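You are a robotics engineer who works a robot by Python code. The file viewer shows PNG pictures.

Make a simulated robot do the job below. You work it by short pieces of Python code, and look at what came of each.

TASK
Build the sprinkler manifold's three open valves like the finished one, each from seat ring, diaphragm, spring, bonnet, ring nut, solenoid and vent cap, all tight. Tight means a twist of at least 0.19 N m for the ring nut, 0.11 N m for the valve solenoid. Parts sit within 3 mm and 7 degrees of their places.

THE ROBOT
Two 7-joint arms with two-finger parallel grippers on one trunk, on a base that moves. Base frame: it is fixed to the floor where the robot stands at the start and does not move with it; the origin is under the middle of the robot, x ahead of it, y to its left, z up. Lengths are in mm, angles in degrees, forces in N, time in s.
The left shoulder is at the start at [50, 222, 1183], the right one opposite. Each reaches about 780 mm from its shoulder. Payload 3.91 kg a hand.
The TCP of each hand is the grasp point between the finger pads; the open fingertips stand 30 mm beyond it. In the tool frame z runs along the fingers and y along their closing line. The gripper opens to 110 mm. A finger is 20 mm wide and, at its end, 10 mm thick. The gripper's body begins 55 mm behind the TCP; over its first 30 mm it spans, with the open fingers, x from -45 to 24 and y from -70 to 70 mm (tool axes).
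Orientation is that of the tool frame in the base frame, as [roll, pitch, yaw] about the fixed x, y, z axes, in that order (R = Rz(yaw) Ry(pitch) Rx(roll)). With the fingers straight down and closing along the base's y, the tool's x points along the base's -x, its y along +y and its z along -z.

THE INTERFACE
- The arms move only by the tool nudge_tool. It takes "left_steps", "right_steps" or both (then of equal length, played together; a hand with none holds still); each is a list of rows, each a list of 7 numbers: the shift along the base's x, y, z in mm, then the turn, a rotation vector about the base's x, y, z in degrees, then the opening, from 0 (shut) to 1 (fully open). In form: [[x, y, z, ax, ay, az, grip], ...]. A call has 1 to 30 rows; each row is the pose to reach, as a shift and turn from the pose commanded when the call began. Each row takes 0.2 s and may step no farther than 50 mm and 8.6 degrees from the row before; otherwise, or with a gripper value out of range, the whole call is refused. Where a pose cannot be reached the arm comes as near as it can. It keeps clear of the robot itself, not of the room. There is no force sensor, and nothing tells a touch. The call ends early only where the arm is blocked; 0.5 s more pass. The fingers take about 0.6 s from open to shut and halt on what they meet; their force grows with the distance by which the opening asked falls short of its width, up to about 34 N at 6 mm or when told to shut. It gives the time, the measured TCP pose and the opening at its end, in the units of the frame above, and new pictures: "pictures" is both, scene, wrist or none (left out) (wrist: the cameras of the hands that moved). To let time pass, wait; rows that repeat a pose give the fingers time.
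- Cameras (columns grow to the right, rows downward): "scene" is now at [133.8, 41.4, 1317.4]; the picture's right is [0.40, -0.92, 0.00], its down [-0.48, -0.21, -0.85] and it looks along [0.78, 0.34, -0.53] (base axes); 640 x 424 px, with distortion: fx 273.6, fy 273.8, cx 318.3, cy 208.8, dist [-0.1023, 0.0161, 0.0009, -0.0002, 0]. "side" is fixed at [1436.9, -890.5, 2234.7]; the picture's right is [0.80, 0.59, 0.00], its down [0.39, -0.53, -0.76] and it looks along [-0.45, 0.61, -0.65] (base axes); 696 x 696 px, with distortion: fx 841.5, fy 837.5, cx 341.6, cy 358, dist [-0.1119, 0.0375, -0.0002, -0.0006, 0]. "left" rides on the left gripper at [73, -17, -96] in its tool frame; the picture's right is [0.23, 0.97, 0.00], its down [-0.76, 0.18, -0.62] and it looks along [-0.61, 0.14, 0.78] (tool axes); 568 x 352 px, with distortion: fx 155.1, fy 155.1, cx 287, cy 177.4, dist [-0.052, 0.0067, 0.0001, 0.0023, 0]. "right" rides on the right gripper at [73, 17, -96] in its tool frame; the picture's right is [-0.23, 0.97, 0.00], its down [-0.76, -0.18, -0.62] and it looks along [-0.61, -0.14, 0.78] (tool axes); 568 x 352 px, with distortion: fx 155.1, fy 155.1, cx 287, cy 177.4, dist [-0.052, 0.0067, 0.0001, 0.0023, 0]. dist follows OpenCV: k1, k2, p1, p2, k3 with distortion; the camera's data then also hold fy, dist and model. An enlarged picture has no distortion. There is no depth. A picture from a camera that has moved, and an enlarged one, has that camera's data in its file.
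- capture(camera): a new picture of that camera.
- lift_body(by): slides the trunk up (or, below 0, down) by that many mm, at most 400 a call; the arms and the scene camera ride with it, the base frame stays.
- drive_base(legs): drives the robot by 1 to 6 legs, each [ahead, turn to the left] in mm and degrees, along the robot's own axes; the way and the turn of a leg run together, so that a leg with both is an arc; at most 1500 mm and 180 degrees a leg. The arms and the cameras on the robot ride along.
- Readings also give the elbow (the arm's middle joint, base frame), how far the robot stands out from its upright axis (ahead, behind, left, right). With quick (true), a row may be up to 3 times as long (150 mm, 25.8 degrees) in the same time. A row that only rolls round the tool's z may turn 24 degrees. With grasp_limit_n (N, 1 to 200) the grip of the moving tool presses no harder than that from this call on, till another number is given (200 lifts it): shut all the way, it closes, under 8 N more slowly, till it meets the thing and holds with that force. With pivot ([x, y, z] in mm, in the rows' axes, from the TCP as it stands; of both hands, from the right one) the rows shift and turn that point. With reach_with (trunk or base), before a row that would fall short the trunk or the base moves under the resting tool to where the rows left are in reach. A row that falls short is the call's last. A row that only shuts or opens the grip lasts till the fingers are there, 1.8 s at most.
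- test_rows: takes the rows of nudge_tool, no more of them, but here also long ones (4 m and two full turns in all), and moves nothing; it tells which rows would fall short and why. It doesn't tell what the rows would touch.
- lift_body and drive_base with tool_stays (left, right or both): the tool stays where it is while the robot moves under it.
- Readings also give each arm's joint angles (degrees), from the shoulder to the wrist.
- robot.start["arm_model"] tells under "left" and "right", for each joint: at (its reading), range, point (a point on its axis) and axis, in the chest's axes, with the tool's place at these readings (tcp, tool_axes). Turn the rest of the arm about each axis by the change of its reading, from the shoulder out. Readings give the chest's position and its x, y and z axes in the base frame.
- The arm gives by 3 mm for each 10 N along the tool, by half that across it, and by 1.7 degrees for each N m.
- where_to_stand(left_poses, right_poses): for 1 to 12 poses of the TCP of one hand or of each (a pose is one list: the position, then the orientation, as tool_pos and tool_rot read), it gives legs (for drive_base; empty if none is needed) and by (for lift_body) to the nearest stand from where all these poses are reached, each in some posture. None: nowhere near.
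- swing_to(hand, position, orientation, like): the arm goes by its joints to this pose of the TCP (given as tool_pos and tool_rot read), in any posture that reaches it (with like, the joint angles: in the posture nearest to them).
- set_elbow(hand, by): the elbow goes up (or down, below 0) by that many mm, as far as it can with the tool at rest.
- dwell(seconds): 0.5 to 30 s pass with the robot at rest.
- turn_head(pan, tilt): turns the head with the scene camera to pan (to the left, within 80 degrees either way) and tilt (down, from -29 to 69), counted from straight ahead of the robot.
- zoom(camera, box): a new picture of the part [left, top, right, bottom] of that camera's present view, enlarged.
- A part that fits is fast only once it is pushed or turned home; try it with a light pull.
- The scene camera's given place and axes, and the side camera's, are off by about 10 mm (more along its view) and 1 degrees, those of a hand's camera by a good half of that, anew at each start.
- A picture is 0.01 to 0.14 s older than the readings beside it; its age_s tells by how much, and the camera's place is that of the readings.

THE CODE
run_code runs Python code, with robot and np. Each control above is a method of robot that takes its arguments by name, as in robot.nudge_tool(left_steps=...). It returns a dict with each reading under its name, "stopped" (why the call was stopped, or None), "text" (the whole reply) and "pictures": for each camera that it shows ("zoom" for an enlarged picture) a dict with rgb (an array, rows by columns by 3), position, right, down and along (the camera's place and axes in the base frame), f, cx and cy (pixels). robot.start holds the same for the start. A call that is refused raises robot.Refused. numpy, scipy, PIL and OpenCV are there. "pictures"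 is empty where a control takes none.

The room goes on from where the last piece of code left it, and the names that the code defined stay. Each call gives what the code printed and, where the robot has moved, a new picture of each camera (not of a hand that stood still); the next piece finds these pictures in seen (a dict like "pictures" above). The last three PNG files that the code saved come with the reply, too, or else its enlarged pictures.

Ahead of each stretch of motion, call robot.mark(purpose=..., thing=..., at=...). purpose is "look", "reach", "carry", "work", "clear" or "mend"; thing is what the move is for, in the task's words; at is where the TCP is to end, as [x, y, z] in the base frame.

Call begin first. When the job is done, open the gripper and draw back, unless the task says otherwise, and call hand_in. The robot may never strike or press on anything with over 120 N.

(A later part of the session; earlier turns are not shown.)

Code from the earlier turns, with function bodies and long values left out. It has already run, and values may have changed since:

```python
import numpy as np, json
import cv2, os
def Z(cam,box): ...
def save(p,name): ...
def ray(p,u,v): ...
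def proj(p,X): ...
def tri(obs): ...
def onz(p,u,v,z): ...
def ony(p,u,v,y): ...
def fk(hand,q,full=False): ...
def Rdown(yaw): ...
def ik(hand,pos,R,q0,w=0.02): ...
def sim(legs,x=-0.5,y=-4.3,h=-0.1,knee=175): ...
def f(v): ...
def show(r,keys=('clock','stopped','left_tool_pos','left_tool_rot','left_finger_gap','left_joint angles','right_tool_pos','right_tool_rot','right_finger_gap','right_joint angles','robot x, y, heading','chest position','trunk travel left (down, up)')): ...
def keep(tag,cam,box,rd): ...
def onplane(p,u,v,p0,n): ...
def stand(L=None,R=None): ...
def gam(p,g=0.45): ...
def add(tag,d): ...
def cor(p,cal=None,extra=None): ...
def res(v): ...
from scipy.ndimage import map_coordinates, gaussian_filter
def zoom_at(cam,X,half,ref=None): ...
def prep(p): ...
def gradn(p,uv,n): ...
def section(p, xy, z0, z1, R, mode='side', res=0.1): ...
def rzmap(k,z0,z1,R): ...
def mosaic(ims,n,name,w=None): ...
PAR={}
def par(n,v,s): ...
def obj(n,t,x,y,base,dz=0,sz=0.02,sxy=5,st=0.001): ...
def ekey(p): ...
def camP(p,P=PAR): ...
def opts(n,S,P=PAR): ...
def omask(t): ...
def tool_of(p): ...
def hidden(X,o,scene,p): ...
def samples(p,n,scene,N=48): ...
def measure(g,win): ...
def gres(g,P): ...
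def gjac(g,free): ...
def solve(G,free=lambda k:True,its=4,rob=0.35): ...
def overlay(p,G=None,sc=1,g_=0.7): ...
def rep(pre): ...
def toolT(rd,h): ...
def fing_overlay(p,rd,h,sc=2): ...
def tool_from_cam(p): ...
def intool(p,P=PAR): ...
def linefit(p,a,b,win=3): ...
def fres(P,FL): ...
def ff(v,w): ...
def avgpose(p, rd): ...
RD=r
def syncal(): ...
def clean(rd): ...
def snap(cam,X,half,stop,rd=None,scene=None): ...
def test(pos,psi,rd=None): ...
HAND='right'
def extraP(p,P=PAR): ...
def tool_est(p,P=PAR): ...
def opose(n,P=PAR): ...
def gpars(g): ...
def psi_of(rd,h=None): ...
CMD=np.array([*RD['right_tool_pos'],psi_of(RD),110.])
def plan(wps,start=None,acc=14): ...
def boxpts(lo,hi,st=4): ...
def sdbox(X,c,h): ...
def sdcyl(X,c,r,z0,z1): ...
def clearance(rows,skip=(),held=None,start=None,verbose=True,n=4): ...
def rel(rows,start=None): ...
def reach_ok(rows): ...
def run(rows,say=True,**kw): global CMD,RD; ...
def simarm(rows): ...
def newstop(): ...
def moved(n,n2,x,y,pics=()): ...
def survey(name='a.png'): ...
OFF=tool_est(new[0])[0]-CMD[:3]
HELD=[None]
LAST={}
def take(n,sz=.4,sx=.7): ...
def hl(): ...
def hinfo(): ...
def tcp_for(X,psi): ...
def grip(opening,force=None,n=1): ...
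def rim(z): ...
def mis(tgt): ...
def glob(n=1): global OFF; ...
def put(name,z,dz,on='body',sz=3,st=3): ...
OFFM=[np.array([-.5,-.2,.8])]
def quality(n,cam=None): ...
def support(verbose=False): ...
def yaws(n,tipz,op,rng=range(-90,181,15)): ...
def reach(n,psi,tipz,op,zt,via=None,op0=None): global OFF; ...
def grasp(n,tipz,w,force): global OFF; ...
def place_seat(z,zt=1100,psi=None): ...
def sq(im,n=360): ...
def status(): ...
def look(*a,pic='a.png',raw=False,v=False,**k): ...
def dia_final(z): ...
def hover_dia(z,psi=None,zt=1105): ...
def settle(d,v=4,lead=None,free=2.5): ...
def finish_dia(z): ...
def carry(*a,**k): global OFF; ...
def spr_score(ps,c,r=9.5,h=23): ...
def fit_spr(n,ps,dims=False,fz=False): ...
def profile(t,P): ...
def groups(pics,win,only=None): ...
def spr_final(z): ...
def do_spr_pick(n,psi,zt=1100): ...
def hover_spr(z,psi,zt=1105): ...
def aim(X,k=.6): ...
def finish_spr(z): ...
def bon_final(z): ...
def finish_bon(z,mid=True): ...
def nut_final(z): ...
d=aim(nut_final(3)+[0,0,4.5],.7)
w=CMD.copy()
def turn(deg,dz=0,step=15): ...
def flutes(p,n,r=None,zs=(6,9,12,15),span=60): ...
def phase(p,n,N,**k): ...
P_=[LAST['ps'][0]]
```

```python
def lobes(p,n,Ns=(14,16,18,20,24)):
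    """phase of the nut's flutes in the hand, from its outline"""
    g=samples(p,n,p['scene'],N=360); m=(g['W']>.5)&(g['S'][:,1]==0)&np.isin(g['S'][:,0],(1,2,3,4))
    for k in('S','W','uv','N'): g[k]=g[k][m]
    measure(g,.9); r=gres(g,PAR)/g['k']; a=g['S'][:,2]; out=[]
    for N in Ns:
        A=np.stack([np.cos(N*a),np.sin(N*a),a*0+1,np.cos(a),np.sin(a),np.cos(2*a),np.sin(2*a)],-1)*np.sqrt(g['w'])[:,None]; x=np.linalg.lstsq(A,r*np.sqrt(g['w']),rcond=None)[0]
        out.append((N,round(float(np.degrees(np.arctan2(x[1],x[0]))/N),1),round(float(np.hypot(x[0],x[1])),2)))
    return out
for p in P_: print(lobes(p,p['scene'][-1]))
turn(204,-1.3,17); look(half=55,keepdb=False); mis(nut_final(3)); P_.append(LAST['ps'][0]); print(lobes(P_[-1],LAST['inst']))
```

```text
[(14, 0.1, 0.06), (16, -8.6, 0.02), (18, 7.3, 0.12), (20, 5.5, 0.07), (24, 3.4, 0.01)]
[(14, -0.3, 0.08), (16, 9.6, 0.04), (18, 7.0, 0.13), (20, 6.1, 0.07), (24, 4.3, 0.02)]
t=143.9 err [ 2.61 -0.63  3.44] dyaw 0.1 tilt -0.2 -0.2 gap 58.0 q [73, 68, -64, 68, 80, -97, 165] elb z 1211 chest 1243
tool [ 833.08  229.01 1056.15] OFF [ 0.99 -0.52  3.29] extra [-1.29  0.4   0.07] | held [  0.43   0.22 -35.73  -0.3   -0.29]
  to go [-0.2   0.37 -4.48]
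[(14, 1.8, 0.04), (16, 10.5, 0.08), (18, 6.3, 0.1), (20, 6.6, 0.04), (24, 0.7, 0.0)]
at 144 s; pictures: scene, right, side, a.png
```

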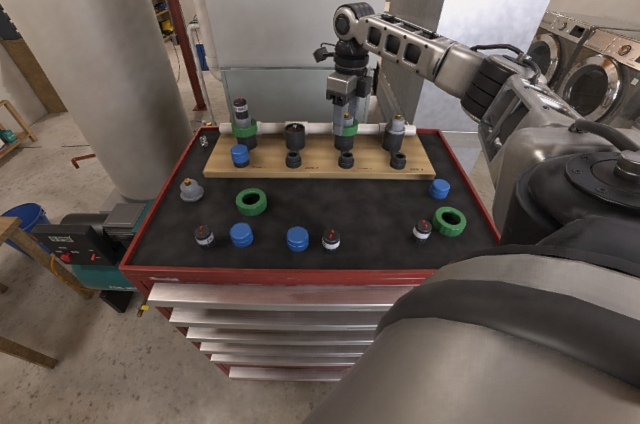

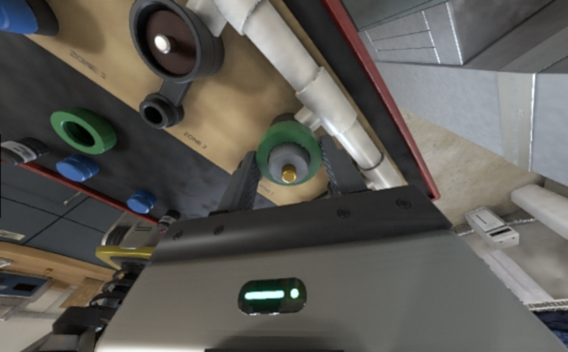

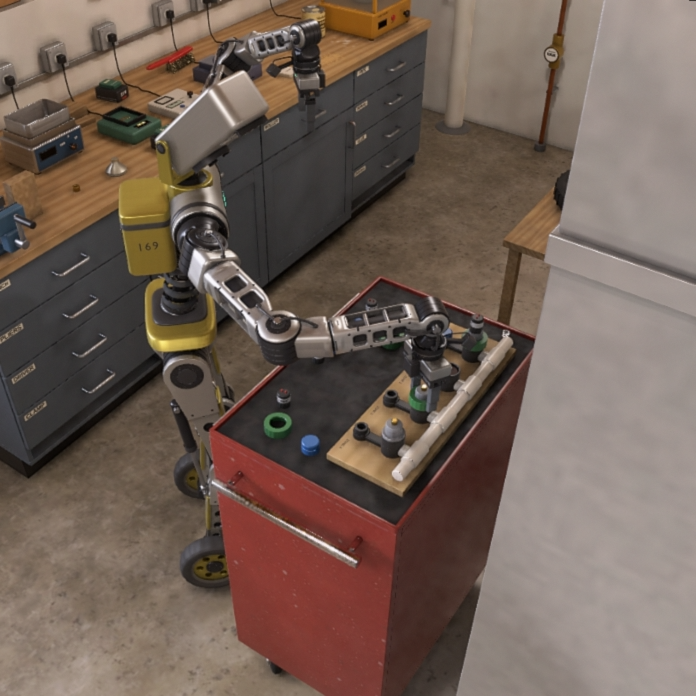

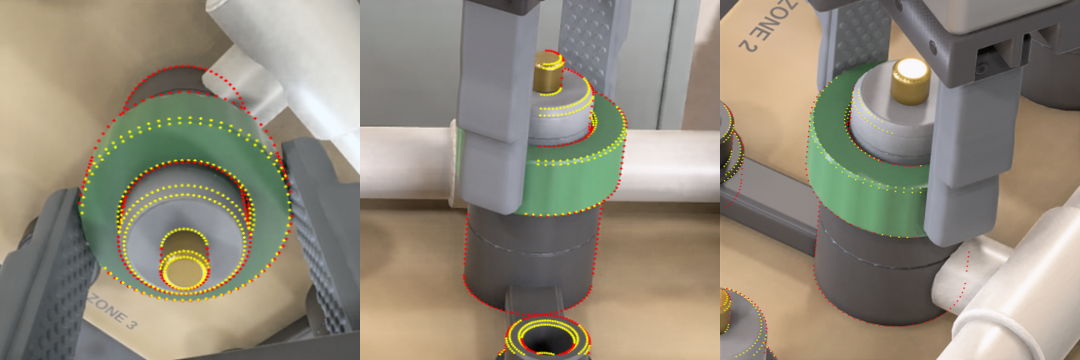

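```python
def rewind(deg,opening,axis,tipz=None,force=None):
    """let go, roll the wrist back round the part's axis and grip again"""
    grip(opening); w=CMD.copy(); e=np.array([axis[0],axis[1],CMD[2]+OFFM[0][2] if tipz is None else tipz+30])-OFFM[0]; d=e-w[:3]
    n=int(np.ceil(deg/22.)); fr=np.arange(1,n+1)/n
    try: run([w+[*(d*f),deg*f,0] for f in fr],say=False)
    except robot.Refused as ex:
        print('refused',str(ex)[:120]); run([w+[*d,8,0]]+[w+[*d,8+(deg-8)*f,0] for f in fr],say=False)
    grip(0,force)
def rehold(zpart):
    m=HELD[0]['pn']; par(m+'.x',0,1);par(m+'.y',0,.6);par(m+'.z',zpart-RD[HAND+'_tool_pos'][2]+.3,1.2);par(m+'.a',0,.5);par(m+'.b',0,.5)
def where(): return opose(LAST['inst'])[0]
def nutlook(z,**k):
    look(half=55,keepdb=False,**k); d=mis(nut_final(z)); print('  lobes',lobes(LAST['ps'][0],LAST['inst'],(18,)),'yaw err by camera %.2f'%((np.degrees(np.arctan2(LAST['U'][1,0],LAST['U'][0,0]))-CMD[3]+180)%360-180)); return -d[2]
c=where(); rewind(328,68,c,tipz=c[2]+5,force=10); rehold(c[2]); nutlook(3)
turn(328,-1.9,18.3); nutlook(3)
```

```text
t=144.5 err [ 0.51 -1.13  0.74] dyaw 0.2 tilt 0.2 -0.1 gap 67.8 q [73, 68, -64, 68, 80, -97, 165] elb z 1210 chest 1243
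t=149.1 err [ 0.17 -0.79  0.99] dyaw 0.0 tilt 0.0 0.0 gap 58.2 q [76, 68, -69, 68, 82, -96, -163] elb z 1218 chest 1244
tool [ 832.87  228.6  1055.52] OFF [ 0.04 -0.89  0.81] extra [-0.53  0.15  0.14] | held [ -0.22   0.22 -35.13   0.    -0.17]
  to go [-0.14  0.49 -4.44]
  lobes [(18, 0.3, 0.17)] yaw err by camera 0.02
t=153.2 err [ 1.27 -0.69  1.79] dyaw 0.1 tilt 0.2 0.1 gap 58.2 q [73, 67, -64, 68, 80, -97, 165] elb z 1212 chest 1244
tool [ 833.45  228.89 1053.91] OFF [ 0.61 -0.6   1.1 ] extra [-0.8  -0.27  0.43] | held [  0.03   0.15 -35.44   0.01  -0.11]
  to go [-0.4   0.18 -2.52]
  lobes [(18, -0.3, 0.14)] yaw err by camera 0.20
at 153 s; pictures: scene, side, a.png
```

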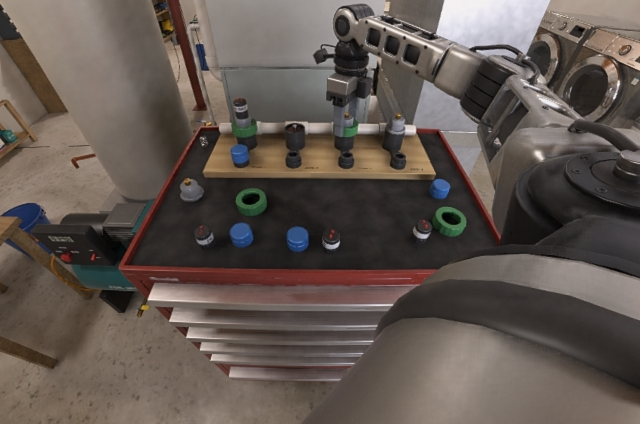

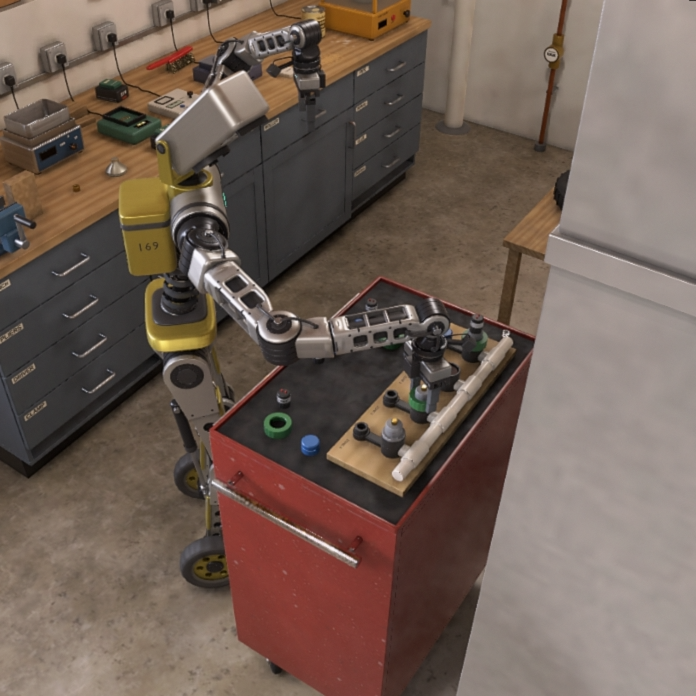

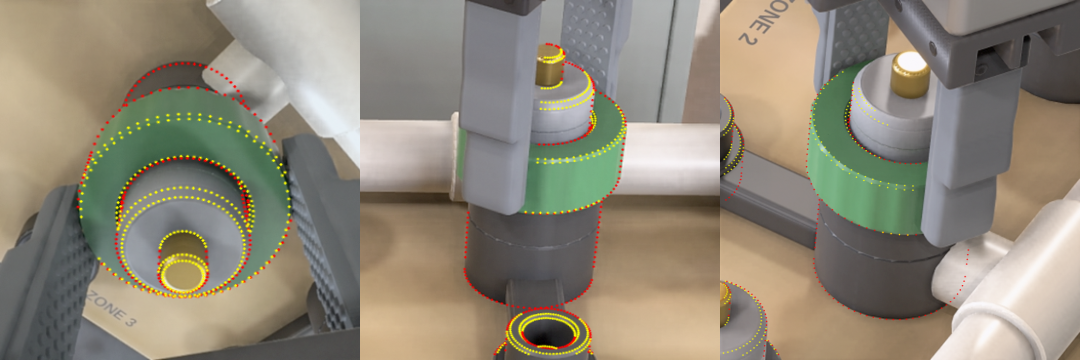

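```python
c=where(); rewind(328,68,c,tipz=c[2]+5.5,force=10); rehold(c[2]); nutlook(3)
turn(328,-1.9,18.3); nutlook(3)
```

```text
t=153.7 err [ 0.57 -0.79  3.29] dyaw 0.1 tilt 0.2 0.1 gap 68.4 q [73, 67, -64, 68, 80, -97, 165] elb z 1214 chest 1244
t=158.5 err [ 0.47 -0.69  0.34] dyaw 0.1 tilt -0.2 0.2 gap 57.8 q [77, 68, -70, 68, 82, -96, -163] elb z 1221 chest 1242
tool [ 832.68  228.55 1052.95] OFF [-0.36 -1.14 -0.31] extra [-0.55 -0.24  0.33] | held [ -0.63   0.12 -34.44  -0.11   0.01]
  to go [-0.23  0.43 -2.57]
  lobes [(18, -8.0, 0.12)] yaw err by camera 0.13
t=162.6 err [ 0.27 -1.49  0.64] dyaw -0.3 tilt 0.1 0.2 gap 57.6 q [74, 68, -66, 68, 81, -96, 165] elb z 1212 chest 1240
tool [ 833.03  228.53 1051.69] OFF [-0.01 -1.16  0.33] extra [-0.82 -0.16  0.04] | held [ -0.33   0.15 -34.88  -0.04  -0.14]
  to go [-0.19  0.33 -0.86]
  lobes [(18, -8.6, 0.2)] yaw err by camera -0.26
at 163 s; pictures: scene, side, a.png
```

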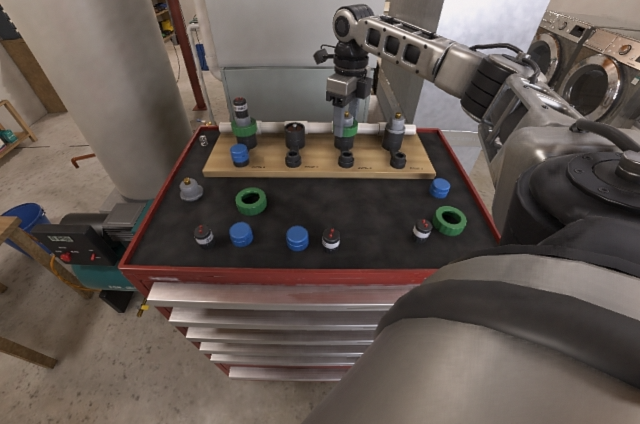

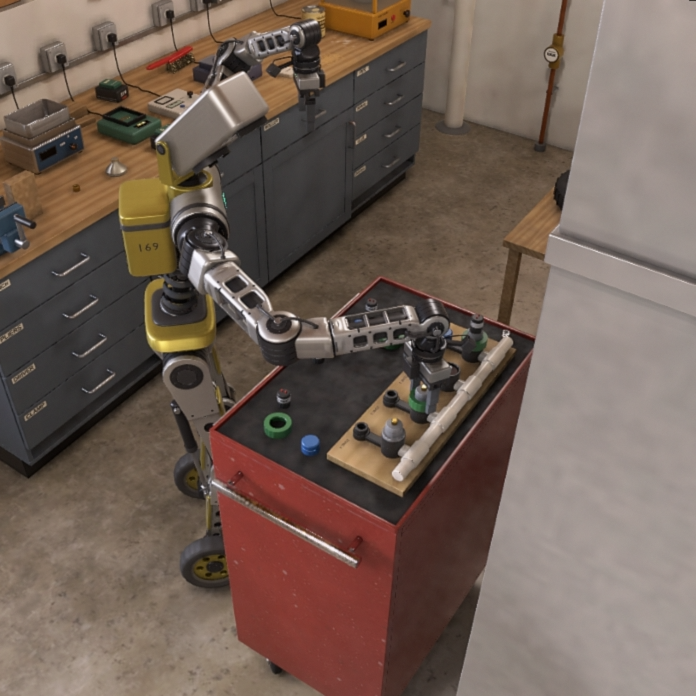

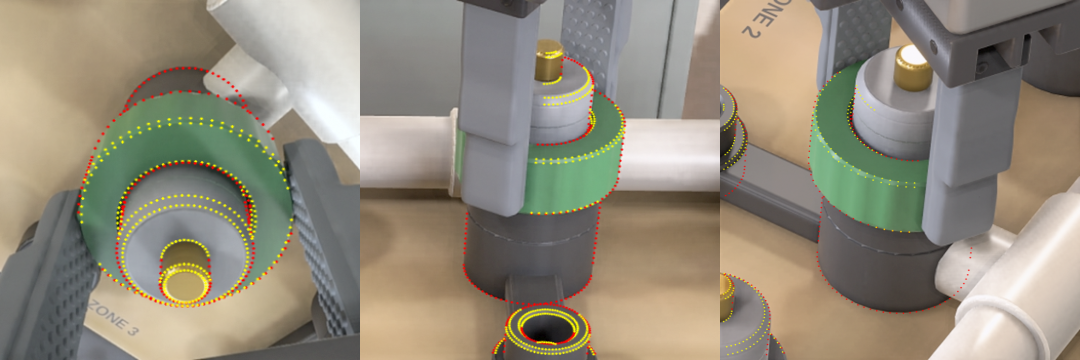

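```python
c=where(); rewind(328,68,c,tipz=c[2]+5.5,force=10); rehold(c[2]); nutlook(3)
turn(135,-.7,15); nutlook(3)
```

```text
t=163.2 err [0.67 0.01 1.04] dyaw -0.1 tilt -0.1 0.0 gap 67.6 q [74, 68, -66, 68, 81, -96, 165] elb z 1214 chest 1240
t=167.5 err [ 1.18 -1.14 -0.19] dyaw 0.0 tilt 0.0 -0.1 gap 58.4 q [76, 68, -69, 68, 82, -95, -163] elb z 1222 chest 1243
tool [ 832.58  228.27 1052.56] OFF [-0.24 -1.26  0.97] extra [-1.27  0.25  0.37] | held [ -0.68   0.11 -35.74   0.08  -0.03]
  to go [-0.19  0.48 -0.87]
  lobes [(18, 2.4, 0.16)] yaw err by camera 0.07
t=169.8 err [ 0.18 -0.64  1.11] dyaw 0.2 tilt -0.1 -0.4 gap 57.6 q [75, 68, -68, 68, 82, -96, -28] elb z 1219 chest 1243
tool [ 833.15  228.56 1051.6 ] OFF [ 0.33 -0.97  0.71] extra [ 0.15 -0.06  0.13] | held [ -0.05   0.14 -35.33  -0.08  -0.26]
  to go [ 0.1   0.65 -0.32]
  lobes [(18, -2.5, 0.22)] yaw err by camera 0.37
at 170 s; pictures: scene, right, side, a.png
```

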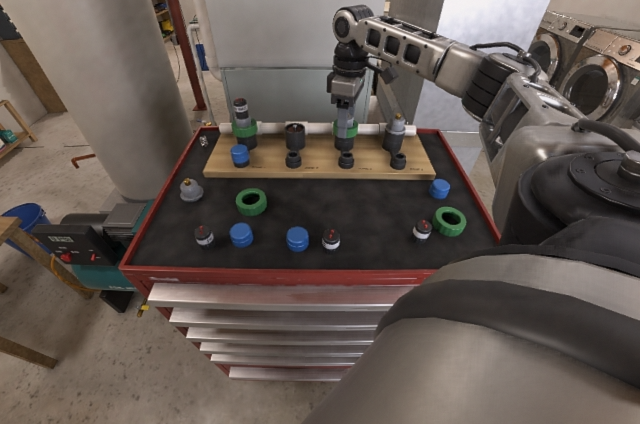

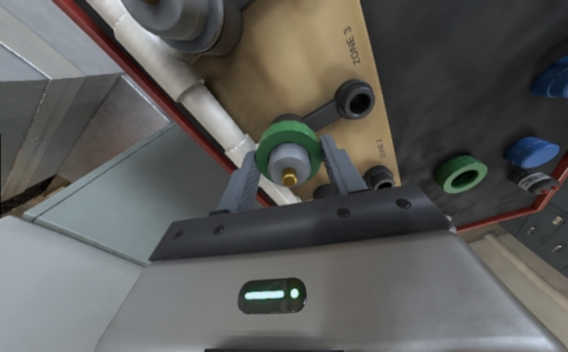

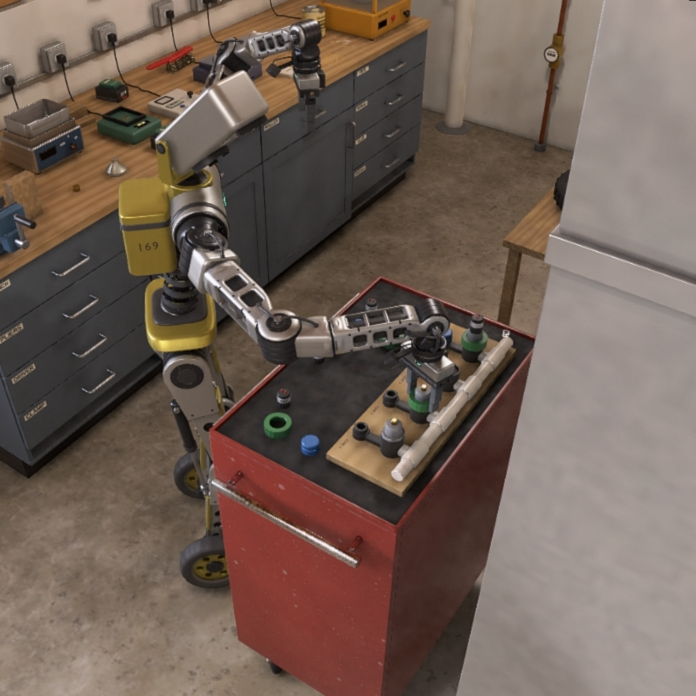

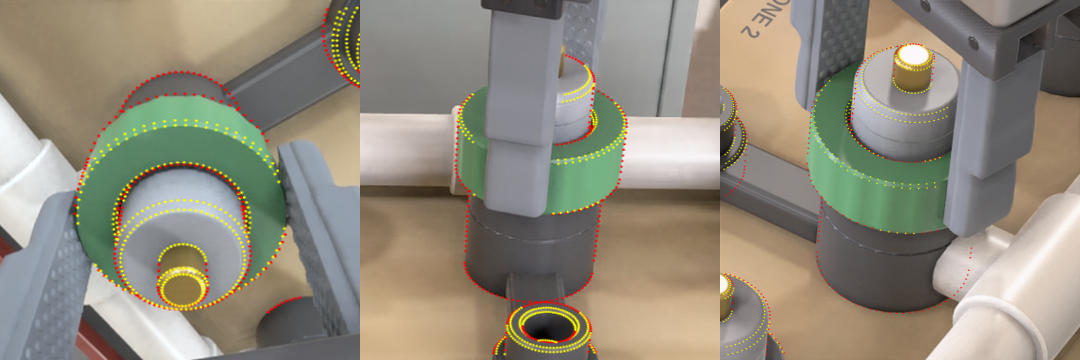

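```python
w=CMD.copy(); run([w+[0,0,0,-a,0] for a in(1,3,5,7)],grasp_limit_n=20); nutlook(3); print(RD['right_joint angles'],RD['right_tool_rot'])
```

```text
t=170.8 err [ 0.68 -0.64  1.41] dyaw 1.2 tilt 0.2 0.2 gap 57.9 q [75, 68, -67, 68, 82, -96, -22] elb z 1216 chest 1243
tool [ 833.5   229.37 1051.87] OFF [ 0.68 -0.16  0.98] extra [-0.22 -0.17 -0.09] | held [ -0.92  -0.03 -35.55   0.05   0.11]
  to go [-0.29  0.39 -0.36]
  lobes [(18, 3.7, 0.22)] yaw err by camera 1.32
[74.6, 67.9, -67.1, 68.2, 81.5, -95.5, -22.0] [-179.8, 0.2, -111.8]
at 171 s; pictures: scene, right, side, a.png
```

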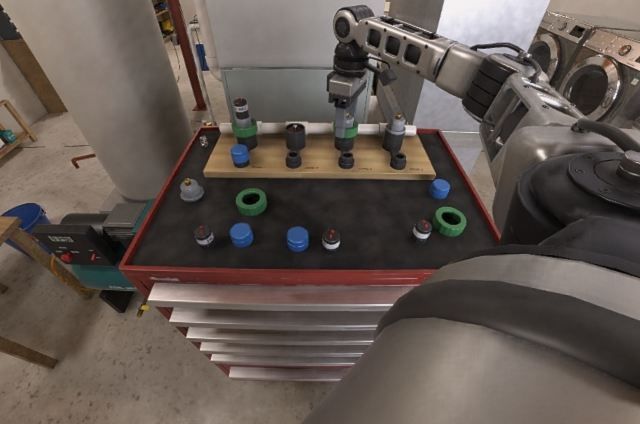

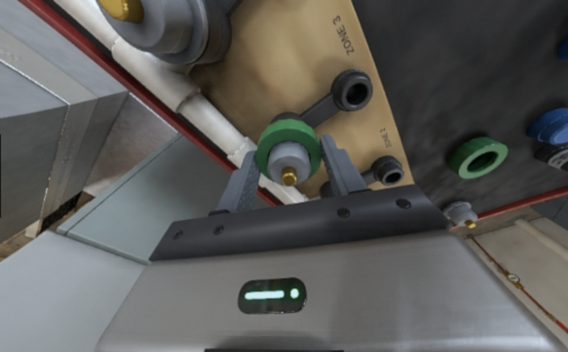

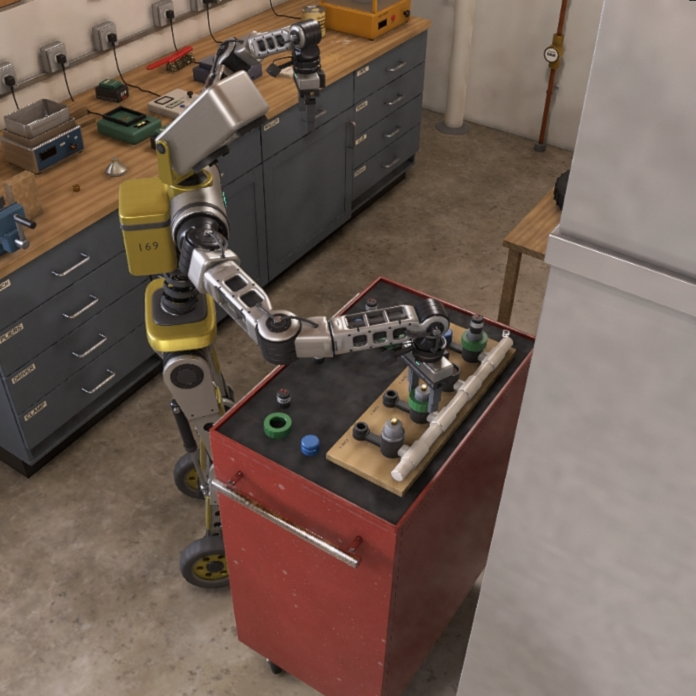

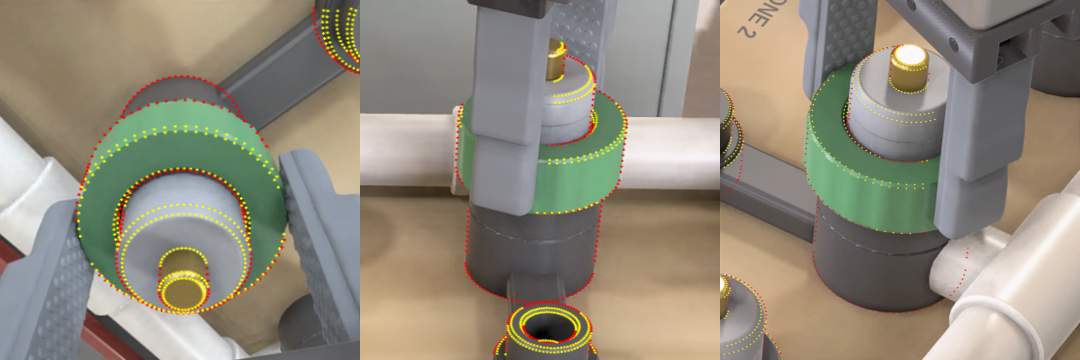

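```python
def release_nut(z):
    c=where(); robot.mark(purpose='clear',thing='ring nut',at=[float(v) for v in CMD[:3]+OFF]); grip(70); put('Vnut%s'%z,z,c[2]-PAR['board'],sz=1,st=1)
    look(X=rim(z)+[0,0,10],half=50,free=['Vnut%s'%z,'Vbon%s'%z],keepdb=False,pic='b.png',wins=((1.5,.8),(.8,.3))); print('finished one',nut_final(z)[2],bon_final(z)[2])
def start_nut(z,psi,zt=1135):
    carry(nut_final(z)+[0,0,25],psi,zt,'ring nut',end=nut_final(z),skip=['Vbon%s'%z]); look(half=55); q=quality(LAST['inst']); assert q[0]<.45
    d=aim(nut_final(z)+[0,0,6.3-2.2],.7); assert np.hypot(*d[:2])<3; settle(d,v=4.5,free=1.2); h=nutlook(z); assert h<7.2
    return h
release_nut(3); support()
reach('nutC',140,5.5,72,1125)
grasp('nutC',5.5,58.3,10)
start_nut(4,196)
```

```text
t=171.3 err [ 0.58 -0.84  1.31] dyaw 0.3 tilt 0.1 0.2 gap 70.0 q [74, 68, -67, 68, 82, -96, -21] elb z 1216 chest 1243
tool [ 833.28  229.22 1051.61] OFF [ 0.46 -0.31  0.72] extra [ 0.08 -0.01  0.21] | Vnut3 [ 832.93  228.51 1016.26] tilt 0.1 0.2 | Vbon3 [ 832.83  228.26 1020.24] tilt -0.9 0.1
finished one 1015.9489152543712 1020.9394325889905
doubtful {} unseen []
rows 15 clear: [('Vnut3', 4.7), ('nutC', 10.8), ('Vbon3', 12.7), ('body3', 15.9)]
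t=174.9 err [ 0.59 -0.12  0.51] dyaw -0.1 tilt 0.1 0.1 gap 71.9 q [82, 129, -94, 130, 88, -79, -92] elb z 1267 chest 1243
tool [ 605.25   30.82 1020.34] OFF [0.84 0.11 0.96] extra [0.1  0.35 0.1 ] | nutC [604.86  29.88 959.29] tilt 0.0 0.0
rows 4 clear: [('rimR', 41.2), ('capC', 43.7), ('solC', 45.3), ('rimF', 55.2)]
t=177.4 err [ 0.12 -1.82  1.58] dyaw -0.2 tilt 0.1 0.1 gap 58.1 q [82, 128, -99, 129, 84, -74, -91] elb z 1267 chest 1243
held at [ -0.   -0.  -35.5] gap 58.1
rows 13 clear: [('body4', 16.2), ('pipe', 21.7), ('solC', 30.1), ('capC', 44.4)]
t=180.9 err [ 1.72 -2.34  1.44] dyaw -0.1 tilt 0.2 -0.1 gap 57.9 q [72, 83, -64, 70, 85, -97, -162] elb z 1233 chest 1243
tool [ 838.39  110.18 1075.95] OFF [ 0.31 -0.85  0.29] extra [-0.56  0.62 -0.43] | held [  0.13  -0.   -35.72   0.26   0.07]
  to go [  0.29   0.16 -20.18]
t=182.3 err [-0.41 -0.12  2.67] dyaw -0.1 tilt 0.2 -0.2 gap 57.9 q [69, 83, -65, 70, 86, -93, -162] elb z 1234 chest 1244
tool [ 838.07  110.59 1057.98] OFF [-0.24 -0.53  2.64] extra [-0.33  0.07  0.13] | held [  0.05   0.13 -35.74   0.03  -0.63]
  to go [ 0.43 -0.14 -6.29]
  lobes [(18, -9.5, 0.16)] yaw err by camera -0.02
at 182 s; pictures: scene, right, side, b.png, a.png
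```

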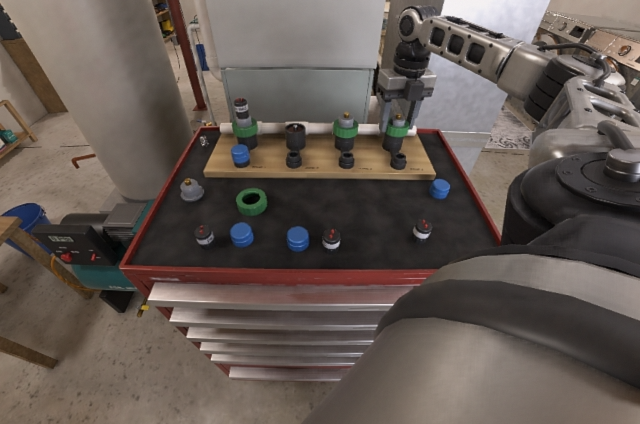

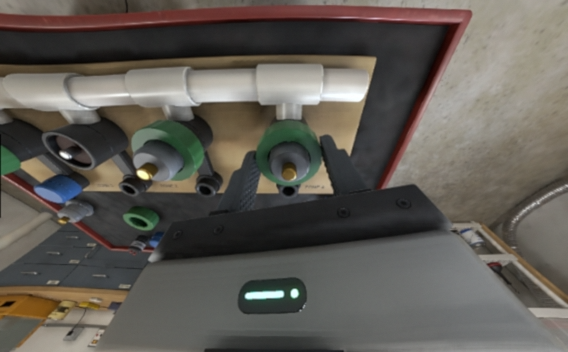

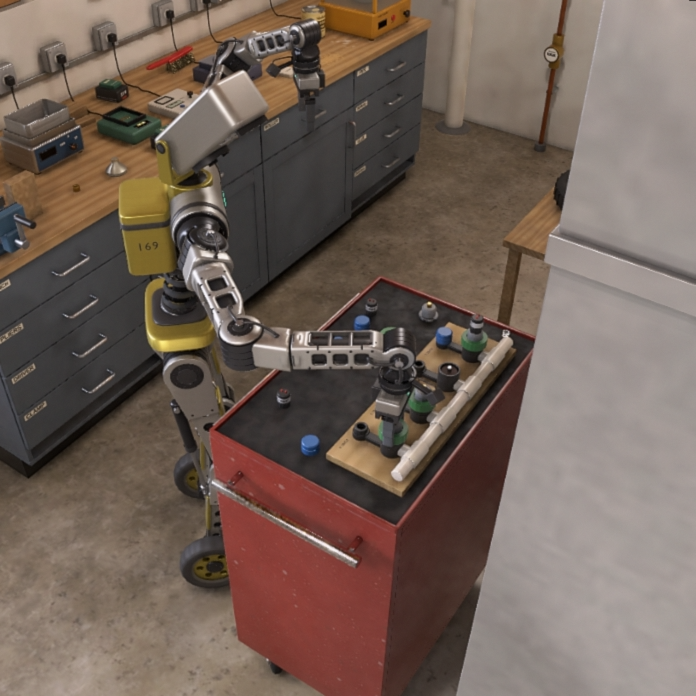

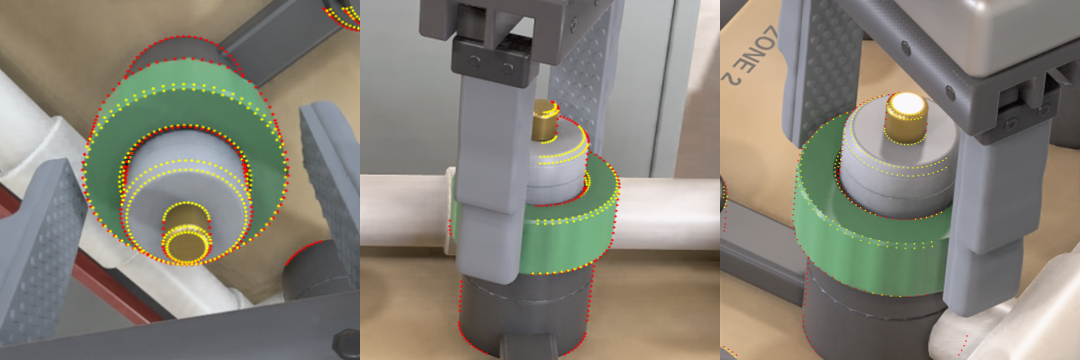

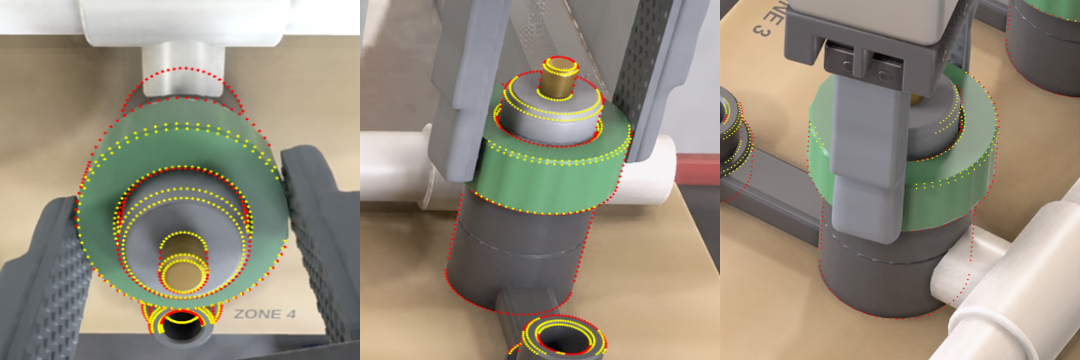

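```python
def run_nut(z,h):
    robot.mark(purpose='work',thing='ring nut',at=[float(v) for v in nut_final(z)+[0,0,35.5]]); tot=0
    for i in range(3):
        deg=min(330,167-RD[HAND+'_joint angles'][6]); turn(deg,-1.6 if i==0 else -deg/180,18.5); tot+=deg; h2=nutlook(z); assert 1.3<h-h2<2.3,(h,h2); h=h2
        c=where(); rewind(deg,68,c,tipz=c[2]+5.3,force=10 if i<2 else 18); rehold(c[2])
    nutlook(z); left=1080-tot; print('left by count',left,'by height',(h-.33)*180)
    w=CMD.copy(); n=int(np.ceil((left-20)/15)); A=list(np.linspace(0,left-20,n+1)[1:])+[left-12,left-5,left+1,left+6]
    run([w+[0,0,-min(a,left)/180,-a,0] for a in A]); nutlook(z)
run_nut(4,6.29)
```

```text
t=186.5 err [ 1.39 -0.92  2.87] dyaw 0.3 tilt 0.1 0.1 gap 58.1 q [69, 83, -65, 70, 86, -93, 167] elb z 1231 chest 1244
tool [ 838.47  110.6  1055.88] OFF [ 0.16 -0.51  2.15] extra [-0.85  0.63  0.07] | held [  0.22  -0.16 -35.6   -0.33  -0.63]
  to go [ 0.5  -0.1  -4.33]
  lobes [(18, -8.7, 0.13)] yaw err by camera 0.28
t=187.2 err [ 1.39 -1.72  0.87] dyaw 0.1 tilt 0.1 0.3 gap 67.8 q [69, 83, -65, 70, 86, -93, 167] elb z 1231 chest 1244
t=191.5 err [ 0.11 -2.14  1.8 ] dyaw 0.2 tilt 0.0 0.3 gap 58.6 q [73, 83, -70, 71, 87, -93, -162] elb z 1236 chest 1244
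t=195.6 err [ 0.31 -1.14  1.53] dyaw -0.3 tilt 0.2 0.5 gap 58.6 q [68, 83, -64, 70, 86, -94, 168] elb z 1228 chest 1244
tool [ 837.8   109.98 1053.69] OFF [ 0.22 -1.16  0.72] extra [ 0.09 -0.01  0.5 ] | held [ -0.82   0.18 -35.23  -0.02  -0.15]
  to go [ 0.39  0.16 -2.51]
  lobes [(18, 2.6, 0.14)] yaw err by camera -0.26
t=196.1 err [-0.79  0.16  2.33] dyaw 0.1 tilt 0.2 -0.1 gap 67.5 q [68, 83, -64, 71, 86, -93, 167] elb z 1230 chest 1244
t=200.5 err [ 0.91 -0.78  0.93] dyaw 0.2 tilt 0.2 0.1 gap 57.6 q [69, 83, -66, 70, 87, -93, -162] elb z 1232 chest 1244
t=204.6 err [0.51 0.52 1.16] dyaw -0.2 tilt -0.2 -0.2 gap 57.8 q [70, 83, -67, 71, 87, -92, 167] elb z 1234 chest 1244
tool [ 838.35  110.84 1051.79] OFF [ 0.67 -0.04  0.65] extra [ 0.12 -0.6   0.08] | held [  0.38  -0.   -35.01  -0.29  -0.38]
  to go [ 0.38 -0.1  -0.82]
  lobes [(18, -5.6, 0.16)] yaw err by camera -0.13
t=205.2 err [ 0.21 -1.08  0.36] dyaw -0.2 tilt 0.2 0.2 gap 67.8 q [70, 83, -67, 70, 87, -92, 167] elb z 1236 chest 1244
t=209.5 err [ 0.99 -0.14 -0.09] dyaw 0.0 tilt 0.0 0.2 gap 57.9 q [66, 83, -62, 70, 86, -93, -162] elb z 1229 chest 1244
tool [ 838.02  110.74 1051.58] OFF [ 0.32 -0.4   0.29] extra [-0.7  -0.27  0.06] | held [ -0.08   0.2  -34.75   0.05  -0.24]
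  to go [ 0.56 -0.03 -0.87]
  lobes [(18, 5.1, 0.18)] yaw err by camera 0.04
left by count 93.30000000000007 by height 88.96819341535601
t=211.7 err [ 1.09 -0.14  1.23] dyaw 0.8 tilt 0.1 0.2 gap 58.3 q [62, 83, -58, 70, 86, -93, -63] elb z 1228 chest 1244
tool [ 838.59  111.27 1051.52] OFF [0.89 0.13 0.76] extra [0.07 0.61 0.07] | held [ -0.84   0.36 -35.1   -0.13   0.19]
  to go [ 0.24 -0.1  -0.47]
  lobes [(18, 9.9, 0.19)] yaw err by camera 0.84
at 212 s; pictures: scene, right, side, a.png
```

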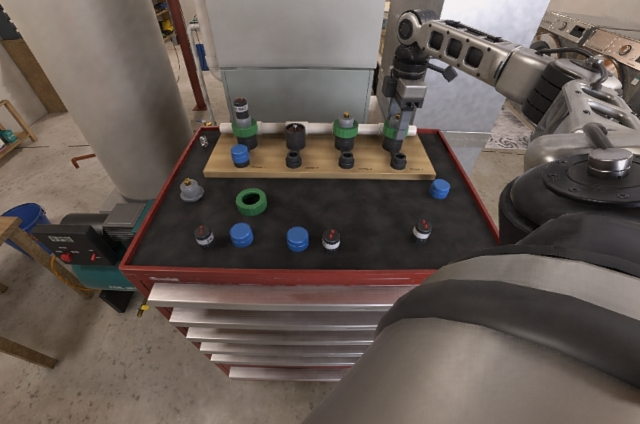

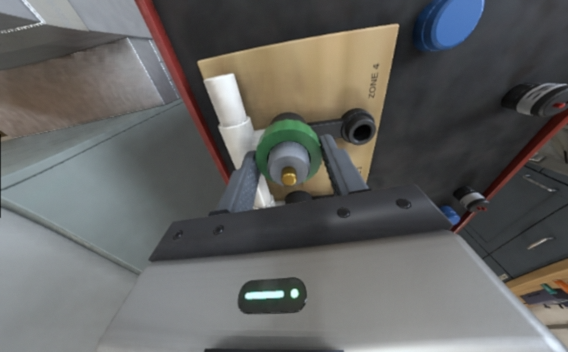

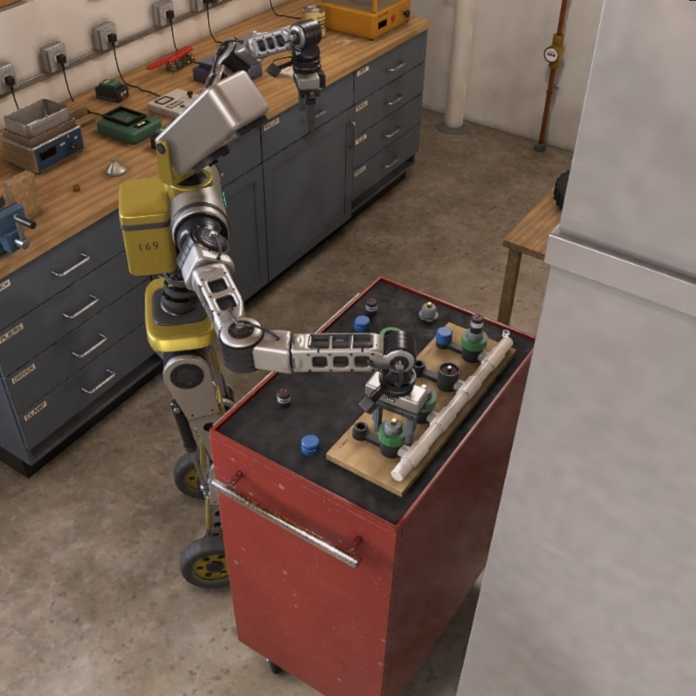

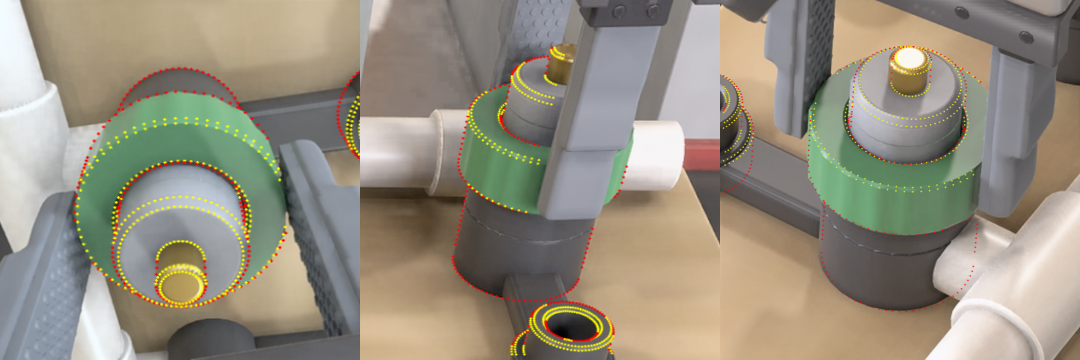

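```python
release_nut(4); glob(1); support(); os.remove('b.png')
def sol_final(z): return opose('Vbon%s'%z)[0]*[1,1,0]+[0,0,PAR['board']+PAR['sol0.z']]
yaws('solB',12,42,range(90,241,15))
reach('solB',160,12,42,1125,via=(660,220))
grasp('solB',12,27.8,12)
carry(sol_final(4)+[0,0,13.5],198,1145,'solenoid',end=sol_final(4),skip=['Vbon4']); look(half=50,v=True); print(quality(LAST['inst'])); mis(sol_final(4))
```

```text
t=212.3 err [ 1.19 -0.14  1.53] dyaw 0.1 tilt 0.0 0.0 gap 70.1 q [63, 82, -58, 70, 85, -93, -62] elb z 1228 chest 1244
tool [ 838.67  111.3  1051.42] OFF [0.96 0.16 0.65] extra [-0.32  0.93 -0.28] | Vnut4 [ 838.3   110.37 1016.39] tilt -0.5 0.0 | Vbon4 [ 838.37  109.9  1020.28] tilt -0.2 -0.1
finished one 1015.9489152543712 1020.9434143390694
right. {'0': -0.82, '1': 3.29, '2': -2.45, '3': -0.18, '4': -0.29, '5': 0.05}
doubtful {'Vbon4': 0.45} unseen []
solB {90: 8, 105: 7, 120: 7, 135: 10, 150: 7, 165: 8, 180: 8, 195: 7, 210: 11, 225: 11, 240: 8}
rows 14 clear: [('Vnut4', 4.7), ('Vbon4', 11.8), ('body4', 14.8), ('solB', 15.6)]
t=215.9 err [ 2.67 -3.01  0.95] dyaw -0.2 tilt -0.1 -0.2 gap 42.7 q [62, 81, -63, 140, 86, -93, -55] elb z 1220 chest 1244
tool [ 538.58  253.35 1041.24] OFF [ 0.74 -2.86 -0.3 ] extra [-0.78 -0.07  0.08] | solB [538.45 255.52 959.33] tilt 0.0 0.0
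rows 5 clear: [('capB', 5.3), ('rimF', 17.9), ('board', 140.6), ('pipe', 240.6)]
t=218.9 err [1.12 0.32 0.24] dyaw -0.2 tilt -0.1 -0.2 gap 27.2 q [56, 79, -67, 138, 78, -88, -55] elb z 1207 chest 1244
held at [ -0.   0. -42.] gap 27.2
rows 14 clear: [('capB', 27.2), ('Vnut4', 29.7), ('rimF', 36.6), ('body4', 42.2)]
t=222.6 err [ 0.77 -0.04  2.69] dyaw 0.1 tilt 0.0 0.0 gap 27.2 q [72, 81, -56, 70, 82, -104, -164] elb z 1234 chest 1244
tool [ 837.62  111.43 1110.84] OFF [-0.51 -0.11  1.73] extra [-0.57  0.08  0.01] | held [ -0.56  -0.06 -42.04  -0.25  -1.04]
  fit ri/body3:0.26(18) ri/vent3:0.27(133) ri/body4:0.40(9) ri/Vbon4:0.30(30) ri/Vnut3:0.29(24) ri/Vnut4:0.30(83) ri/hsol13s:0.24(89) sc/Vbon4:0.30(68) sc/Vnut4:0.27(89) sc/hsol13s:0.23(90) si/body3:0.37(14) si/Vbon4:0.39(29) si/Vnut3:0.42(44) si/Vnut4:0.32(93) si/hsol13s:0.25(30)
(np.float64(0.23995060343663638), np.float64(89.30680357122168), np.float64(92.75000000000001))
  to go [  0.58  -1.34 -14.73]
at 223 s; pictures: scene, right, side, a.png
```

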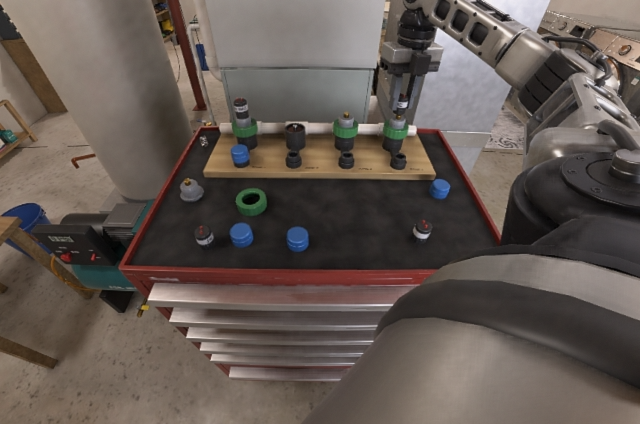

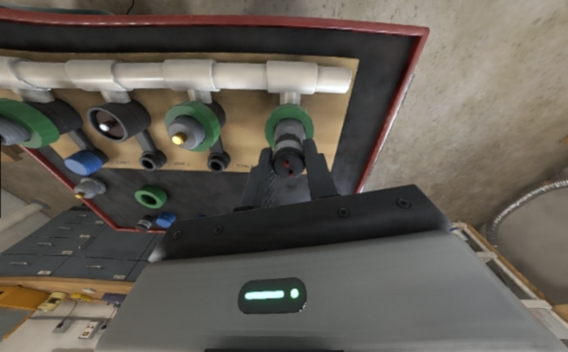

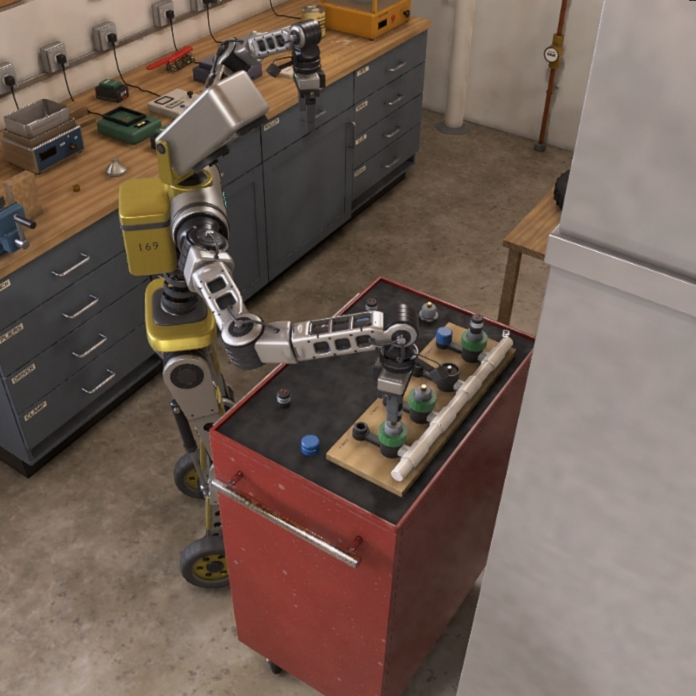

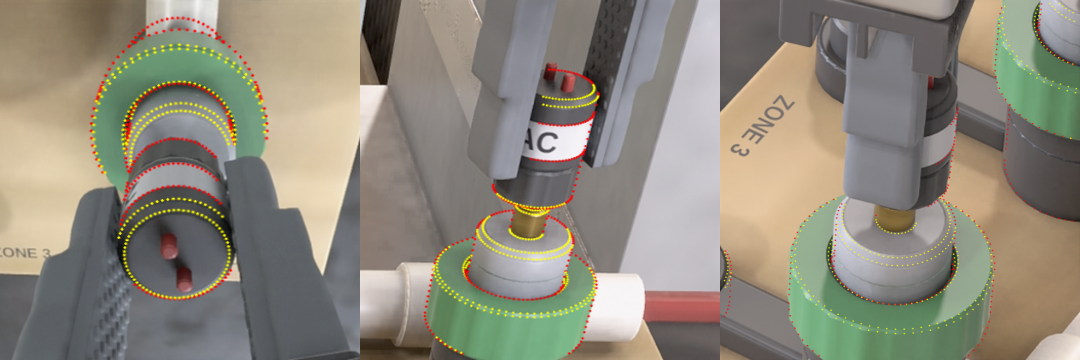

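```python
def sol_final(z):
    c,R=opose('Vbon%s'%z); return (c+R@[0,0,38])*[1,1,0]+[0,0,PAR['board']+PAR['sol0.z']]
for n in('Vbon3','Vbon4','Vnut3','Vnut4'):
    for k in'ab': par(n+'.'+k,0,.3)
look(half=50,v=True,free=['Vbon4','Vnut4'],keepdb=False,pic=None)
d=aim(sol_final(4)+[0,0,4],.7); settle(d,v=4,free=3.5); look(half=50,keepdb=False); mis(sol_final(4))
```

```text
tool [ 837.59  111.38 1110.89] OFF [-0.54 -0.15  1.78] extra [-0.59  0.01  0.06] | held [ -0.52  -0.04 -42.18  -0.27  -1.  ] | Vbon4 [ 838.02  110.19 1020.54] tilt 0.0 -0.1 | Vnut4 [ 838.07  110.33 1016.2 ] tilt -0.0 0.0
  fit ri/body3:0.24(17) ri/vent3:0.28(153) ri/Vbon4:0.35(32) ri/Vnut3:0.30(26) ri/Vnut4:0.29(80) ri/hsol13s:0.23(88) sc/Vbon4:0.29(68) sc/Vnut4:0.25(87) sc/hsol13s:0.23(91) si/body3:0.39(14) si/Vbon4:0.28(39) si/Vbon3:0.45(8) si/Vnut3:0.41(46) si/Vnut4:0.24(94) si/hsol13s:0.23(29)
  to go [ -0.11  -1.38 -10.64]
t=223.6 err [-0.48 -0.69  3.23] dyaw 0.1 tilt 0.0 -0.1 gap 27.2 q [70, 82, -56, 70, 82, -102, -164] elb z 1234 chest 1244
tool [ 836.95  109.81 1100.97] OFF [-0.73 -0.68  2.11] extra [-0.45 -0.2  -0.31] | held [ -0.57  -0.13 -42.13  -0.27  -0.87]
  to go [ 0.42  0.07 -4.77]
at 224 s; pictures: scene, right, side, a.png
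```

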